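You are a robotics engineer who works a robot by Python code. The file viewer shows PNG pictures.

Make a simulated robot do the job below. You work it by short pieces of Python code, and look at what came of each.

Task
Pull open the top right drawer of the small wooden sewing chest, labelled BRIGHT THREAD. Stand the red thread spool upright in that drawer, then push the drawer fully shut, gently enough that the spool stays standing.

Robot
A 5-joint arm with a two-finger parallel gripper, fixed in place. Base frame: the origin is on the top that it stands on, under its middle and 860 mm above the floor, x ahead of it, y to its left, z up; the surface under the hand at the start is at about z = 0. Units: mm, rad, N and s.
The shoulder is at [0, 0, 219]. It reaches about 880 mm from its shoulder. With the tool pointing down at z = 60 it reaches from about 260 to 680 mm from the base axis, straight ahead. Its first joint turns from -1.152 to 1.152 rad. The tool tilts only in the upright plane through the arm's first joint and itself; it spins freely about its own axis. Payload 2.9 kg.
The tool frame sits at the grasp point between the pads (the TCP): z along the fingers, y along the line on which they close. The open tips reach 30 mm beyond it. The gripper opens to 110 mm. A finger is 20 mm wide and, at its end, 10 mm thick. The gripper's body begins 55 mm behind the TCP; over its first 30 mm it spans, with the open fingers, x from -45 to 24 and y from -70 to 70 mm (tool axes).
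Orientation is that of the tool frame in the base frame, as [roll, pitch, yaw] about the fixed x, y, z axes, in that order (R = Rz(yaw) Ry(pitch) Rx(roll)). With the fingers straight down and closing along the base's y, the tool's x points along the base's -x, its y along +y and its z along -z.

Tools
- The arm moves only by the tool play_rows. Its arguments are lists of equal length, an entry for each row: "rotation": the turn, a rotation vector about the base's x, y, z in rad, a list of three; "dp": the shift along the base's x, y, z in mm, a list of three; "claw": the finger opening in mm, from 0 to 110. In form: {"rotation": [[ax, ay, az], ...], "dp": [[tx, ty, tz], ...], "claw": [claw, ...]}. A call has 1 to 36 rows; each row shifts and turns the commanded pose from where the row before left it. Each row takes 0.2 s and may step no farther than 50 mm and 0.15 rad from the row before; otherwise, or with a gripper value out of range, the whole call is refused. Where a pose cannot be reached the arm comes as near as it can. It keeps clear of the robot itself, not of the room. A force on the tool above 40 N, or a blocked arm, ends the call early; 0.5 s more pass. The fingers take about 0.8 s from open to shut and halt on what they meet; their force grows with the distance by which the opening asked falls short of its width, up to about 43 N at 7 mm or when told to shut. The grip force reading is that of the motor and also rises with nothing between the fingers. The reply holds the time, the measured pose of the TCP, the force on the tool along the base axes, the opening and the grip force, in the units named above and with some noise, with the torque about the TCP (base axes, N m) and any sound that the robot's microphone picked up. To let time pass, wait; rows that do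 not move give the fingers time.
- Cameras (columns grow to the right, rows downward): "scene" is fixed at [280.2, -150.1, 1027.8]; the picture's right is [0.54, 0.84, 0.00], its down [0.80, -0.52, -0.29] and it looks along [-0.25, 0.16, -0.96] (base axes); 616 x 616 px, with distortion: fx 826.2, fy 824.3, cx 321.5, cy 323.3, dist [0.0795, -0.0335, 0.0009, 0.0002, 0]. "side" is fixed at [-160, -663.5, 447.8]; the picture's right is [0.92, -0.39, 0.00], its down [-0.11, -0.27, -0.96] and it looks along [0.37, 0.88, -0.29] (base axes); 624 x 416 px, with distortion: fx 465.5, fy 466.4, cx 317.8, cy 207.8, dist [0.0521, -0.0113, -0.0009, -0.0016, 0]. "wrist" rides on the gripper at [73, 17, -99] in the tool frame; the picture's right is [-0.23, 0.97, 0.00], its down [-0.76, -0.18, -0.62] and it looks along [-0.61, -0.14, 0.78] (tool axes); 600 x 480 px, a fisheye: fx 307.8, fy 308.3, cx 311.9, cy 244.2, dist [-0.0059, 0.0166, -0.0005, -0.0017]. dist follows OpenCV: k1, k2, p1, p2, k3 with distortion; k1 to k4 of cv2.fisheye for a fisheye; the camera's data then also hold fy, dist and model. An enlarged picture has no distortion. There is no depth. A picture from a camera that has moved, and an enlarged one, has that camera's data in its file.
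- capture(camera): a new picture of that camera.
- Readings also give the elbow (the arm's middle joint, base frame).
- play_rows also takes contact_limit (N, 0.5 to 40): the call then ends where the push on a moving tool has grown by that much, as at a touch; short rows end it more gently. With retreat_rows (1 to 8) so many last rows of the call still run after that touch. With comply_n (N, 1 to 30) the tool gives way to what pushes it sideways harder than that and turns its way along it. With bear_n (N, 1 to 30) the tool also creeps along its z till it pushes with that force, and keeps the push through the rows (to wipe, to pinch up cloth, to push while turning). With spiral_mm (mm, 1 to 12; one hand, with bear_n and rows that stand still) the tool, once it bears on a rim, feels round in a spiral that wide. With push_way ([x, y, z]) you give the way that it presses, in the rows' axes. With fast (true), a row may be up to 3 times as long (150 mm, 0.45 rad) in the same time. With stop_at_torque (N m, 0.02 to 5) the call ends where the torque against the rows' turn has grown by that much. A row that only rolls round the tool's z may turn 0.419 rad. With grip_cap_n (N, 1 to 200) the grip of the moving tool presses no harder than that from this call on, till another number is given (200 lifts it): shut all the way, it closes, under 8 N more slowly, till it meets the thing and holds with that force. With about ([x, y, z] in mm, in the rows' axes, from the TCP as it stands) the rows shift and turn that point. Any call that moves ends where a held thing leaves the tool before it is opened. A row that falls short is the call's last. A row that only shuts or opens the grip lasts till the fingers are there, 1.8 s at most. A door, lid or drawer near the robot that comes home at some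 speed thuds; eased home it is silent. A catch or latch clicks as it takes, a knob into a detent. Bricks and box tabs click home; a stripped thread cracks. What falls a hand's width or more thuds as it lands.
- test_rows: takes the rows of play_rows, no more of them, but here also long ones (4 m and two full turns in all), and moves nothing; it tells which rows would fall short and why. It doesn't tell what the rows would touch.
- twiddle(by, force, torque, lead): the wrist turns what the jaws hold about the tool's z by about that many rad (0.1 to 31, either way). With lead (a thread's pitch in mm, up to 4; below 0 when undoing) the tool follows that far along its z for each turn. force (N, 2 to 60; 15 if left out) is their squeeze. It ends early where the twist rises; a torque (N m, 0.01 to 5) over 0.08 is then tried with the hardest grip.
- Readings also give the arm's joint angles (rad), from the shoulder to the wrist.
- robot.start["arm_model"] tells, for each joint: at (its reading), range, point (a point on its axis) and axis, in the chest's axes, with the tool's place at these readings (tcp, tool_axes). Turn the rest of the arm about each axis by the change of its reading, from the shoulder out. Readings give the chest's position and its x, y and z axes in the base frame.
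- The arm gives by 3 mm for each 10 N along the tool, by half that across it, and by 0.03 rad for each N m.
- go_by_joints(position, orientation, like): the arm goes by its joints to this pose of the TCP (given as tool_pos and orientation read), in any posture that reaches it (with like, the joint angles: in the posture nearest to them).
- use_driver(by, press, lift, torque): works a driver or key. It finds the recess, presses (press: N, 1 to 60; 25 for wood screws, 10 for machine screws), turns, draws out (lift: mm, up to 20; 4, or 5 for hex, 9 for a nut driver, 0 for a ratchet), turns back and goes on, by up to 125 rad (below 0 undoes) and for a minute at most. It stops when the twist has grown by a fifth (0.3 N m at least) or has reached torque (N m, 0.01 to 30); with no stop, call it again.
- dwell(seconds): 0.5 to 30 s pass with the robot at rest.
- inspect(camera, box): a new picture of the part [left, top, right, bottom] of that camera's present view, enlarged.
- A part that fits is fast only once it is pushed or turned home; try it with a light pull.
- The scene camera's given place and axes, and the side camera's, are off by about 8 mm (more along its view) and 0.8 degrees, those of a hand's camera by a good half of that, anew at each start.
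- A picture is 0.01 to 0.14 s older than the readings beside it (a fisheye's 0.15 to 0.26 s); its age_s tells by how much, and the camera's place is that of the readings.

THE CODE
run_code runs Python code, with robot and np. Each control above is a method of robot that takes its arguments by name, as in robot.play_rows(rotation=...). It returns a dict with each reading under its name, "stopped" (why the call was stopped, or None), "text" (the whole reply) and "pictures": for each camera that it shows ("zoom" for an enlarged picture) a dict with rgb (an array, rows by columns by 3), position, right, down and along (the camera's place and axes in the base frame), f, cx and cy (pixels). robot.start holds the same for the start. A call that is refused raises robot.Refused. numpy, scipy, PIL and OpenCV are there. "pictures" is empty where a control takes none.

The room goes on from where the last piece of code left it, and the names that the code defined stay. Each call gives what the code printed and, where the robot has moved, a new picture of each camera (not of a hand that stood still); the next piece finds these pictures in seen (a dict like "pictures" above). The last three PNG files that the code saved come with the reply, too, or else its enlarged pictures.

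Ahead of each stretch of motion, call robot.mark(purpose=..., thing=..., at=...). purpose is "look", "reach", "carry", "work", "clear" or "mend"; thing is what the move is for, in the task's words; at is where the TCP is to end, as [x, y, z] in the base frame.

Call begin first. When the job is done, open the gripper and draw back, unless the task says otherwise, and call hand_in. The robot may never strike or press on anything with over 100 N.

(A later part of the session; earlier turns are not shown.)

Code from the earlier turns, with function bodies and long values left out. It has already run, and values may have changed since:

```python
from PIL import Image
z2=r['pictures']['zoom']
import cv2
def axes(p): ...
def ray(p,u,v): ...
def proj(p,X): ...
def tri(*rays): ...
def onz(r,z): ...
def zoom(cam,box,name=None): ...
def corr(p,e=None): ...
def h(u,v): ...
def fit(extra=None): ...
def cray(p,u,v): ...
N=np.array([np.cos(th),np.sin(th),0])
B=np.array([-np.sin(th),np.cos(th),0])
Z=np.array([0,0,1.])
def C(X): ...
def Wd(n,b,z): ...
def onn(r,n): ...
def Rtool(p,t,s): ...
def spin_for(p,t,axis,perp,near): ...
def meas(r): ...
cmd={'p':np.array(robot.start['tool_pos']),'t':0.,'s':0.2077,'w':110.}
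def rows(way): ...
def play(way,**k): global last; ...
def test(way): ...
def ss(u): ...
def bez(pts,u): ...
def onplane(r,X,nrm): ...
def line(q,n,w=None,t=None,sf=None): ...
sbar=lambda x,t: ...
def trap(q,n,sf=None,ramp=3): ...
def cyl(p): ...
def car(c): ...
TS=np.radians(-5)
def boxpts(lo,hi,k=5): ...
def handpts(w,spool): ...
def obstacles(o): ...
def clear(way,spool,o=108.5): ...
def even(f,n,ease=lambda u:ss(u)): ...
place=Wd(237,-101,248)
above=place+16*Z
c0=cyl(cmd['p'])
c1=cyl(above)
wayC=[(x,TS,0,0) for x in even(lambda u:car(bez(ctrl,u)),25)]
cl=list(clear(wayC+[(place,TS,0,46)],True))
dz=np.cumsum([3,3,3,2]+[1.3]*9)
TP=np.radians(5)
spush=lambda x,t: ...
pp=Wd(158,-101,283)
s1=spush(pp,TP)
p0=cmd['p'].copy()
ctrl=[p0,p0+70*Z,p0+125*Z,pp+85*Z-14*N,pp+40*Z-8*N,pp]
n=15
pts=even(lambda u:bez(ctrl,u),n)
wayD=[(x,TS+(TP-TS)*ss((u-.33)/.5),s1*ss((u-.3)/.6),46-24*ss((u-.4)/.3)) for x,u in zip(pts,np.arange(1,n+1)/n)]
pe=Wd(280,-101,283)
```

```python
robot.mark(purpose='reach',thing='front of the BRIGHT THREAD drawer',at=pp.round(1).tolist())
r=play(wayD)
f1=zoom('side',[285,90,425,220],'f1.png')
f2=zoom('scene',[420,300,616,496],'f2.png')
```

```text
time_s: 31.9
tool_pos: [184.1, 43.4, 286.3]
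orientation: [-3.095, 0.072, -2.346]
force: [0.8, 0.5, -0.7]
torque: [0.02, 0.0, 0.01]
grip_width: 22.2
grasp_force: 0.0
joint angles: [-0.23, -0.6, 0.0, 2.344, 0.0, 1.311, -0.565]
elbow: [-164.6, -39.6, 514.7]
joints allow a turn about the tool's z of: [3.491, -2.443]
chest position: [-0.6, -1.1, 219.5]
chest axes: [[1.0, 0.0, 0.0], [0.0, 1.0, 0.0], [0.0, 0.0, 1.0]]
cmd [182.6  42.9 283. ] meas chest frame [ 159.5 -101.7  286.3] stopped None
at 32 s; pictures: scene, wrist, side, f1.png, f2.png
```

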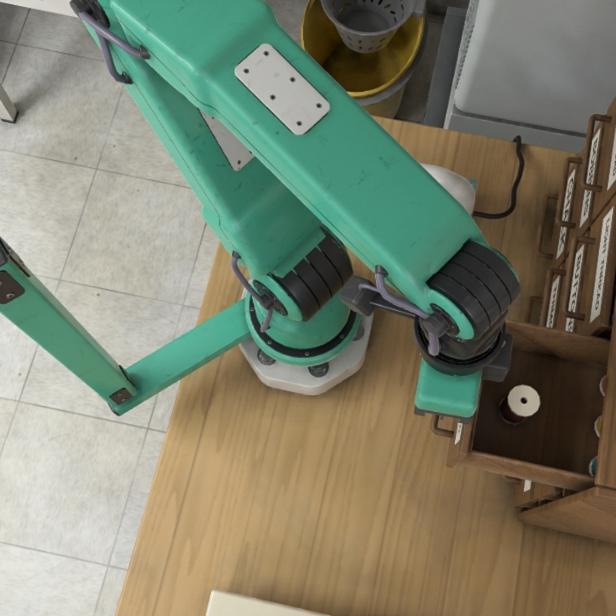

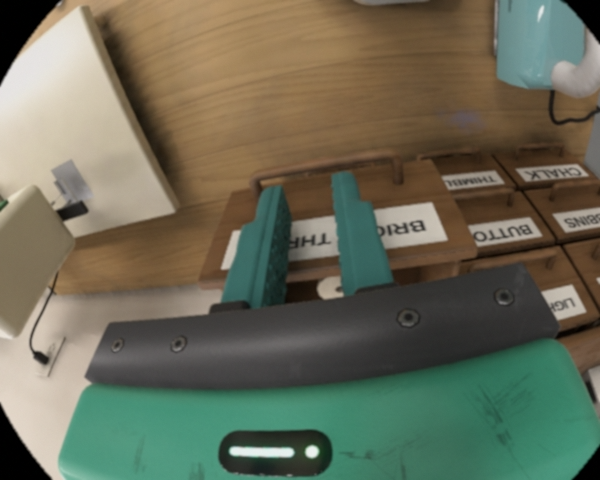

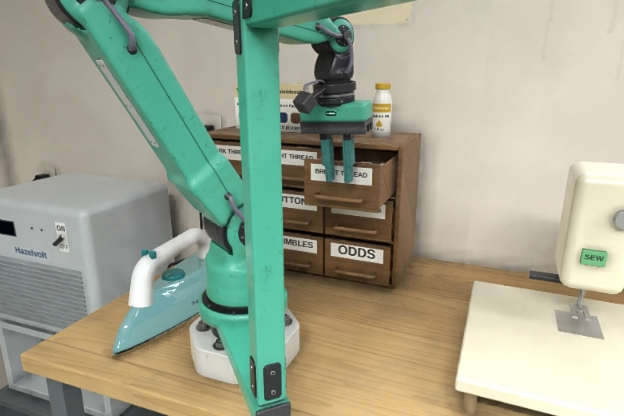

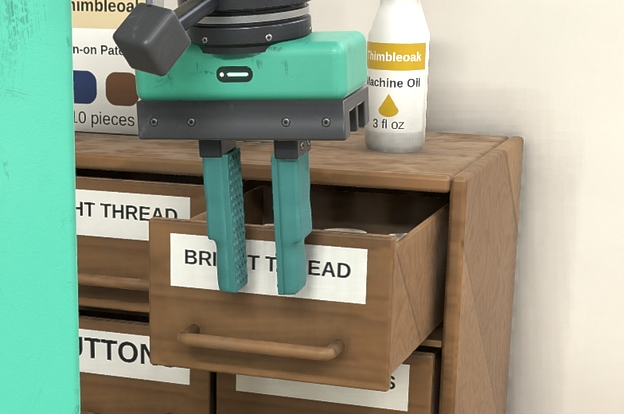

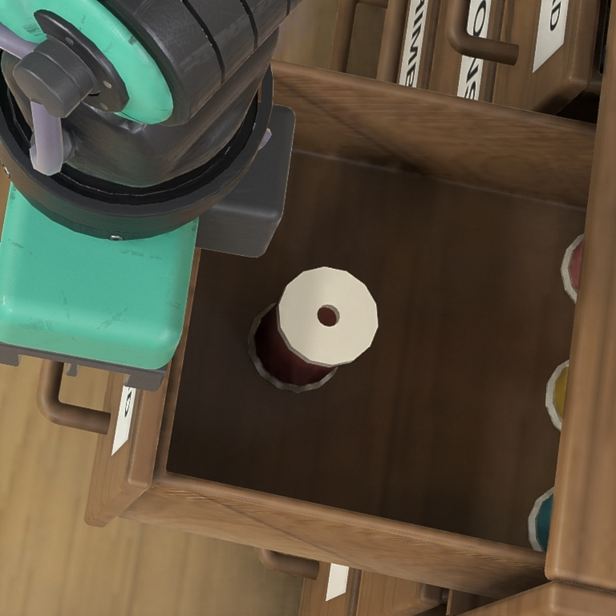

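```python
print('top',C(onz(cray(f2,328,315),252.5)),'bottom',C(onz(cray(f2,295,343),208)))
g0=zoom('wrist',[270,240,390,330],'g0.png')
robot.mark(purpose='work',thing='BRIGHT THREAD drawer (push shut)',at=Wd(278,-101,284).round(1).tolist())
p0=cmd['p'].copy()
dn=np.cumsum([2.5,3.5,3.5,3.5]+[4.8]*18+[3.5,2.5]); print(dn[-1])
r=play([(p0+d*N,TP,spush(p0+d*N,TP),22) for d in dn],contact_limit=10)
g1=zoom('wrist',[270,240,390,330])
Image.fromarray((255*(g1['rgb']/255.)**.55).astype(np.uint8)).save('g1.png')
f1=zoom('side',[305,100,425,210],'f1.png')
```

```text
top [ 238.7 -101.2  252.5] bottom [ 238.4 -100.7  208. ]
105.39999999999996
time_s: 37.3
tool_pos: [256.4, 118.0, 284.3]
orientation: [-3.112, 0.078, -2.348]
force: [-0.1, -0.7, -0.1]
torque: [-0.03, 0.01, -0.05]
grip_width: 22.2
grasp_force: 0.1
joint angles: [-0.433, -0.29, 0.0, 2.149, 0.0, 1.201, -0.361]
elbow: [-65.3, -26.7, 555.2]
joints allow a turn about the tool's z of: [3.316, -2.618]
chest position: [-0.6, -1.1, 219.5]
chest axes: [[1.0, 0.0, 0.0], [0.0, 1.0, 0.0], [0.0, 0.0, 1.0]]
cmd [256.  118.4 283. ] meas chest frame [ 263.3 -101.6  284.3] stopped None
at 37 s; pictures: scene, wrist, side, g0.png, g1.png, f1.png
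```

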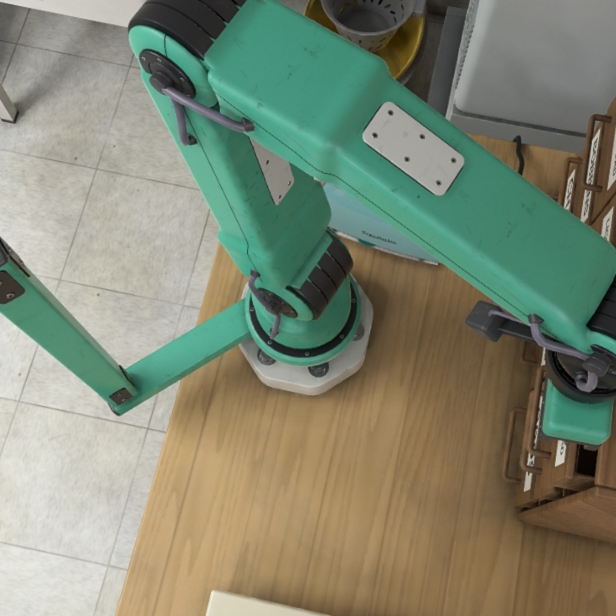

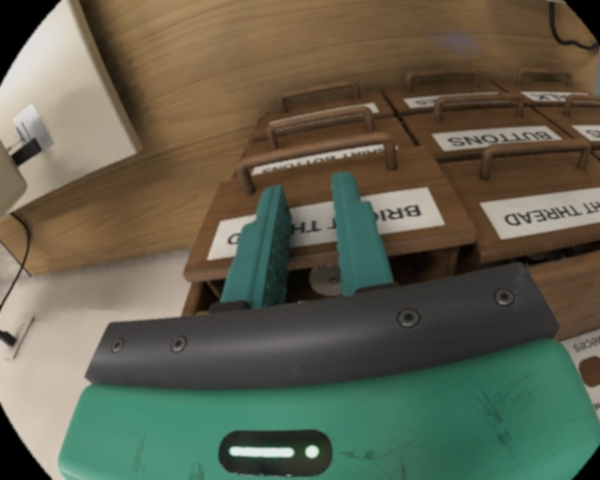

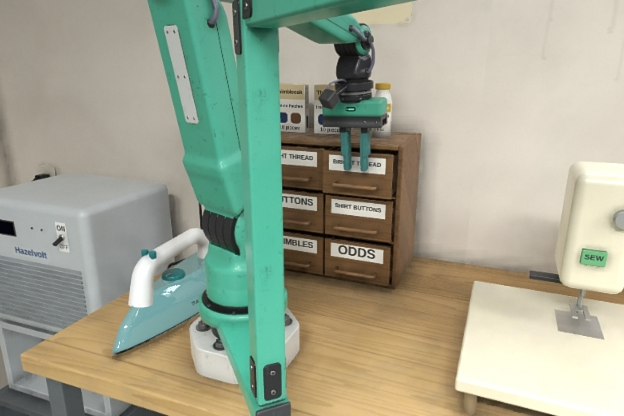

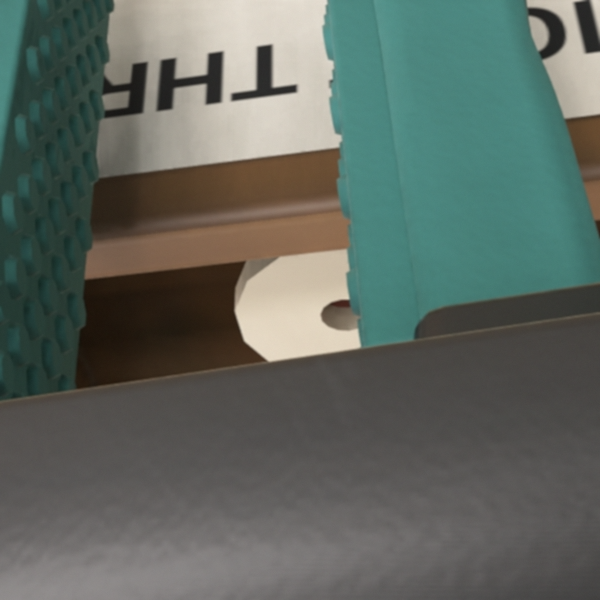

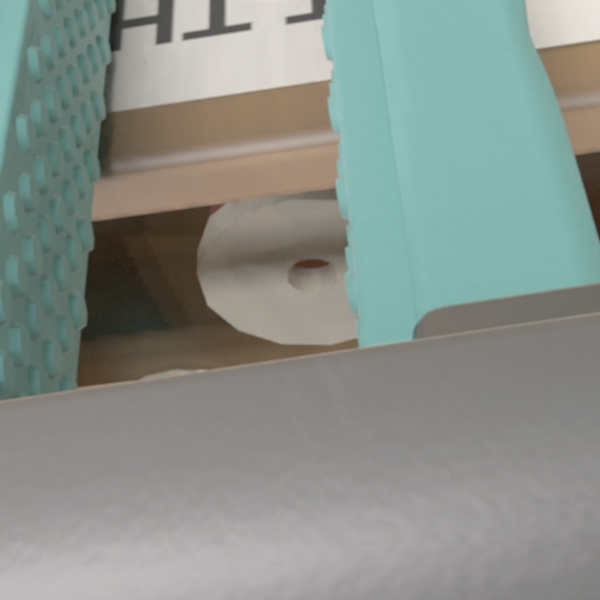

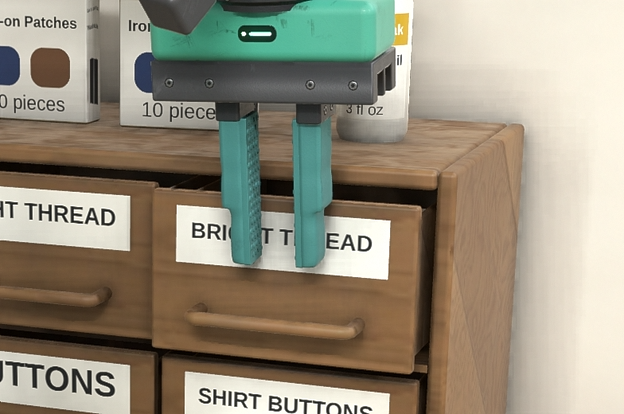

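```python
print('spool top',C(onz(cray(g1,311,276),252.5)))
robot.mark(purpose='work',thing='BRIGHT THREAD drawer (push shut)',at=Wd(278,-101,284).round(1).tolist())
p0=cmd['p'].copy()
dn=np.cumsum([1.5,2,2,2,1.5,1.5]+[1.]*9); print(dn[-1])
r=play([(p0+d*N,TP,spush(p0+d*N,TP),22) for d in dn],contact_limit=4)
g1=zoom('wrist',[270,240,390,330])
Image.fromarray((255*(g1['rgb']/255.)**.55).astype(np.uint8)).save('g1.png')
f1=zoom('side',[320,140,410,205],'f1.png')
f2=zoom('scene',[460,340,616,550],'f2.png')
```

```text
spool top [ 331.7 -104.1  252.5]
19.5
time_s: 40.6
tool_pos: [266.5, 129.6, 283.9]
orientation: [-3.114, 0.078, -2.348]
force: [-0.8, -1.0, 0.4]
torque: [-0.01, 0.02, -0.06]
grip_width: 22.2
grasp_force: 0.1
joint angles: [-0.45, -0.244, 0.0, 2.112, 0.0, 1.192, -0.342]
elbow: [-47.6, -22.8, 556.2]
joints allow a turn about the tool's z of: [3.316, -2.618]
chest position: [-0.6, -1.1, 219.5]
chest axes: [[1.0, 0.0, 0.0], [0.0, 1.0, 0.0], [0.0, 0.0, 1.0]]
stopped in row 14: the force on the tool changed by as much as was asked; the commanded pose now lies on the row's line, as far along as the tool got
cmd [269.6 132.4 283. ] meas chest frame [ 278.7 -100.7  283.9] stopped stopped in row 14: the force on the tool changed by as much as was asked; the commanded pose now lies on the row's line, as far along as the tool got
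at 41 s; pictures: scene, wrist, side, g1.png, f1.png, f2.png
```

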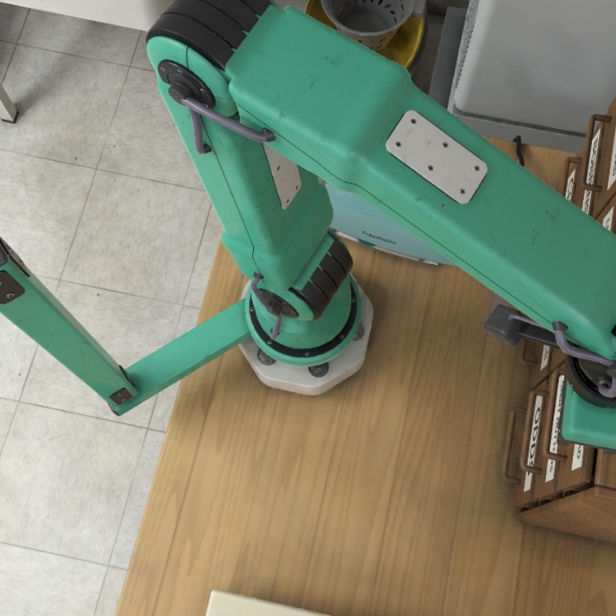

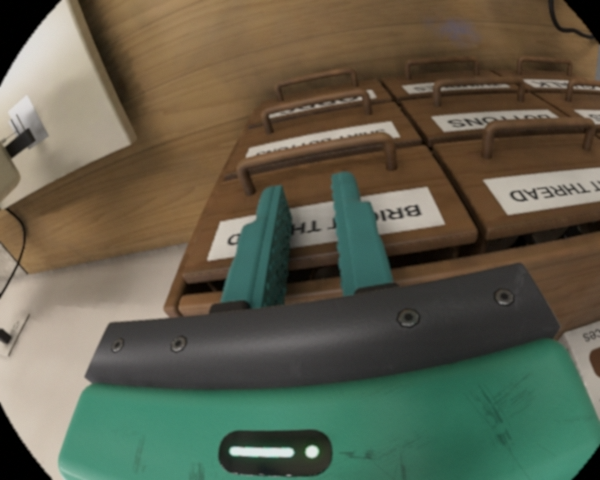

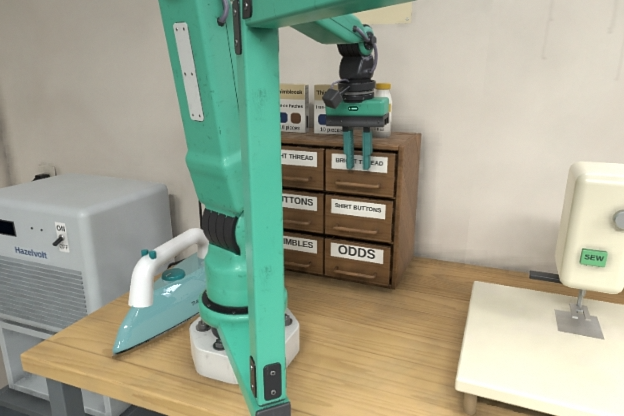

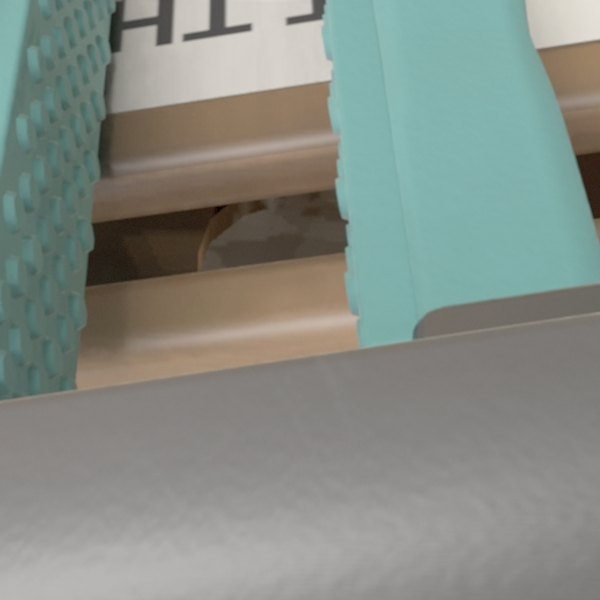

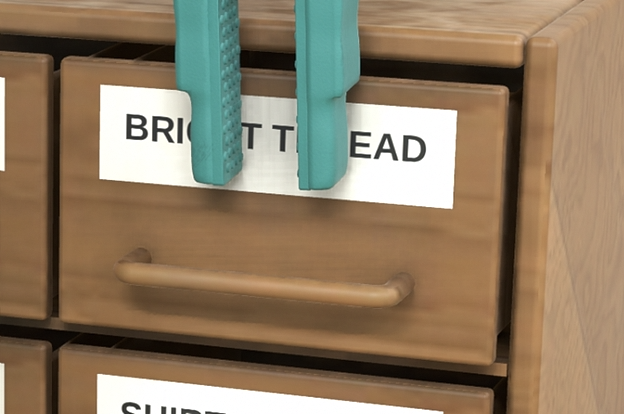

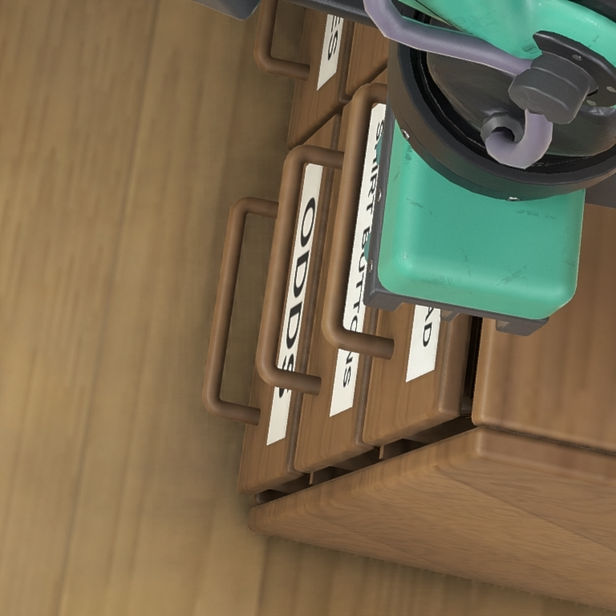

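```python
q=Wd(278.7,-101,283); cmd.update(p=q,s=spush(q,TP)); cmd['R']=Rtool(q,TP,cmd['s'])
end=Wd(215,-105,365); n=9
robot.mark(purpose='clear',thing='BRIGHT THREAD drawer',at=end.round(1).tolist())
ctrl=[q,q-45*N+10*Z,end]
r=play([(bez(ctrl,ss(u)),TP,spush(bez(ctrl,ss(u)),TP),22+88*ss((u-.23)/.7)) for u in np.arange(1,n+1)/n])
f1=zoom('side',[270,110,450,300],'f1.png')
f2=zoom('scene',[460,340,616,550],'f2.png')
gA=cv2.cvtColor(z2['rgb'],cv2.COLOR_RGB2GRAY); gB=cv2.cvtColor(f2['rgb'],cv2.COLOR_RGB2GRAY)
m=cv2.matchTemplate(gB[300:410,380:470],gA[320:390,400:450],cv2.TM_CCOEFF_NORMED); print('label shift px',np.array(cv2.minMaxLoc(m)[3])-20,m.max())
```

```text
time_s: 42.9
tool_pos: [224.8, 81.4, 364.6]
orientation: [-3.103, 0.079, -2.346]
force: [-0.4, 0.0, -0.6]
torque: [-0.03, 0.02, 0.0]
grip_width: 108.9
grasp_force: 0.0
joint angles: [-0.346, -0.442, 0.0, 2.021, 0.0, 1.473, -0.449]
elbow: [-112.6, -38.3, 540.4]
joints allow a turn about the tool's z of: [3.316, -2.443]
chest position: [-0.6, -1.1, 219.5]
chest axes: [[1.0, 0.0, 0.0], [0.0, 1.0, 0.0], [0.0, 0.0, 1.0]]
cmd [225.2  80.9 365. ] meas chest frame [ 215.1 -104.4  364.6] stopped None
label shift px [0 0] 0.99956065
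at 43 s; pictures: scene, wrist, side, f1.png, f2.png
```

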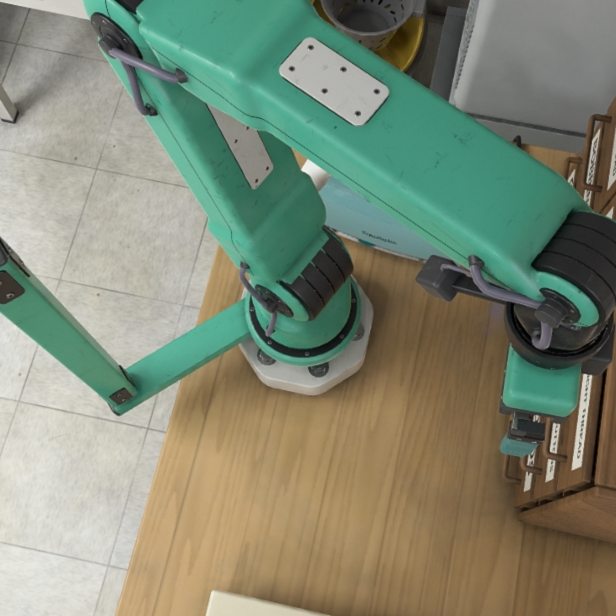

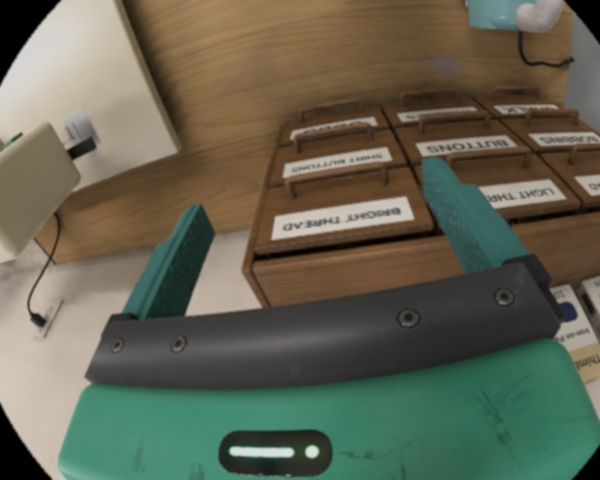

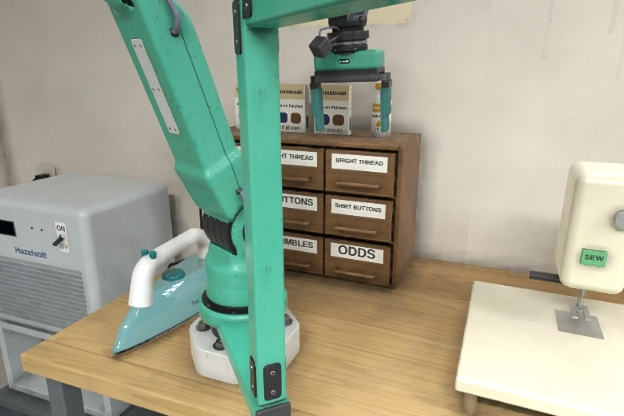

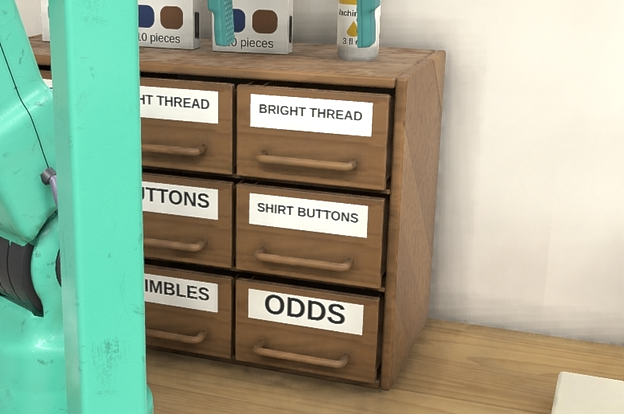

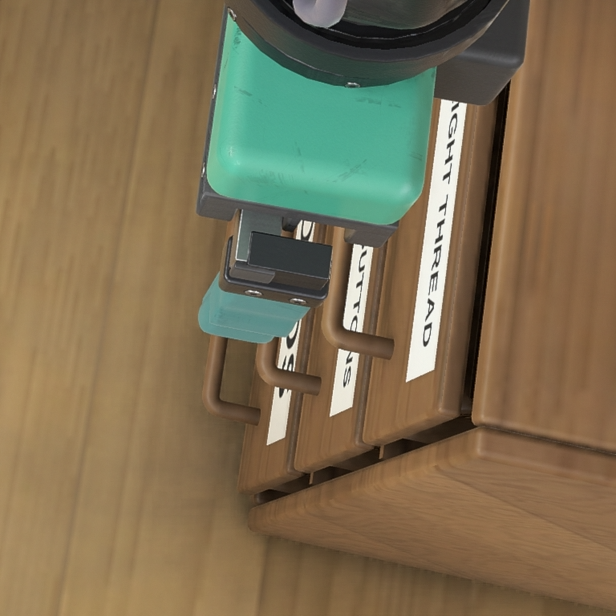

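Request:
hand_in()

```text
Handed in.
```

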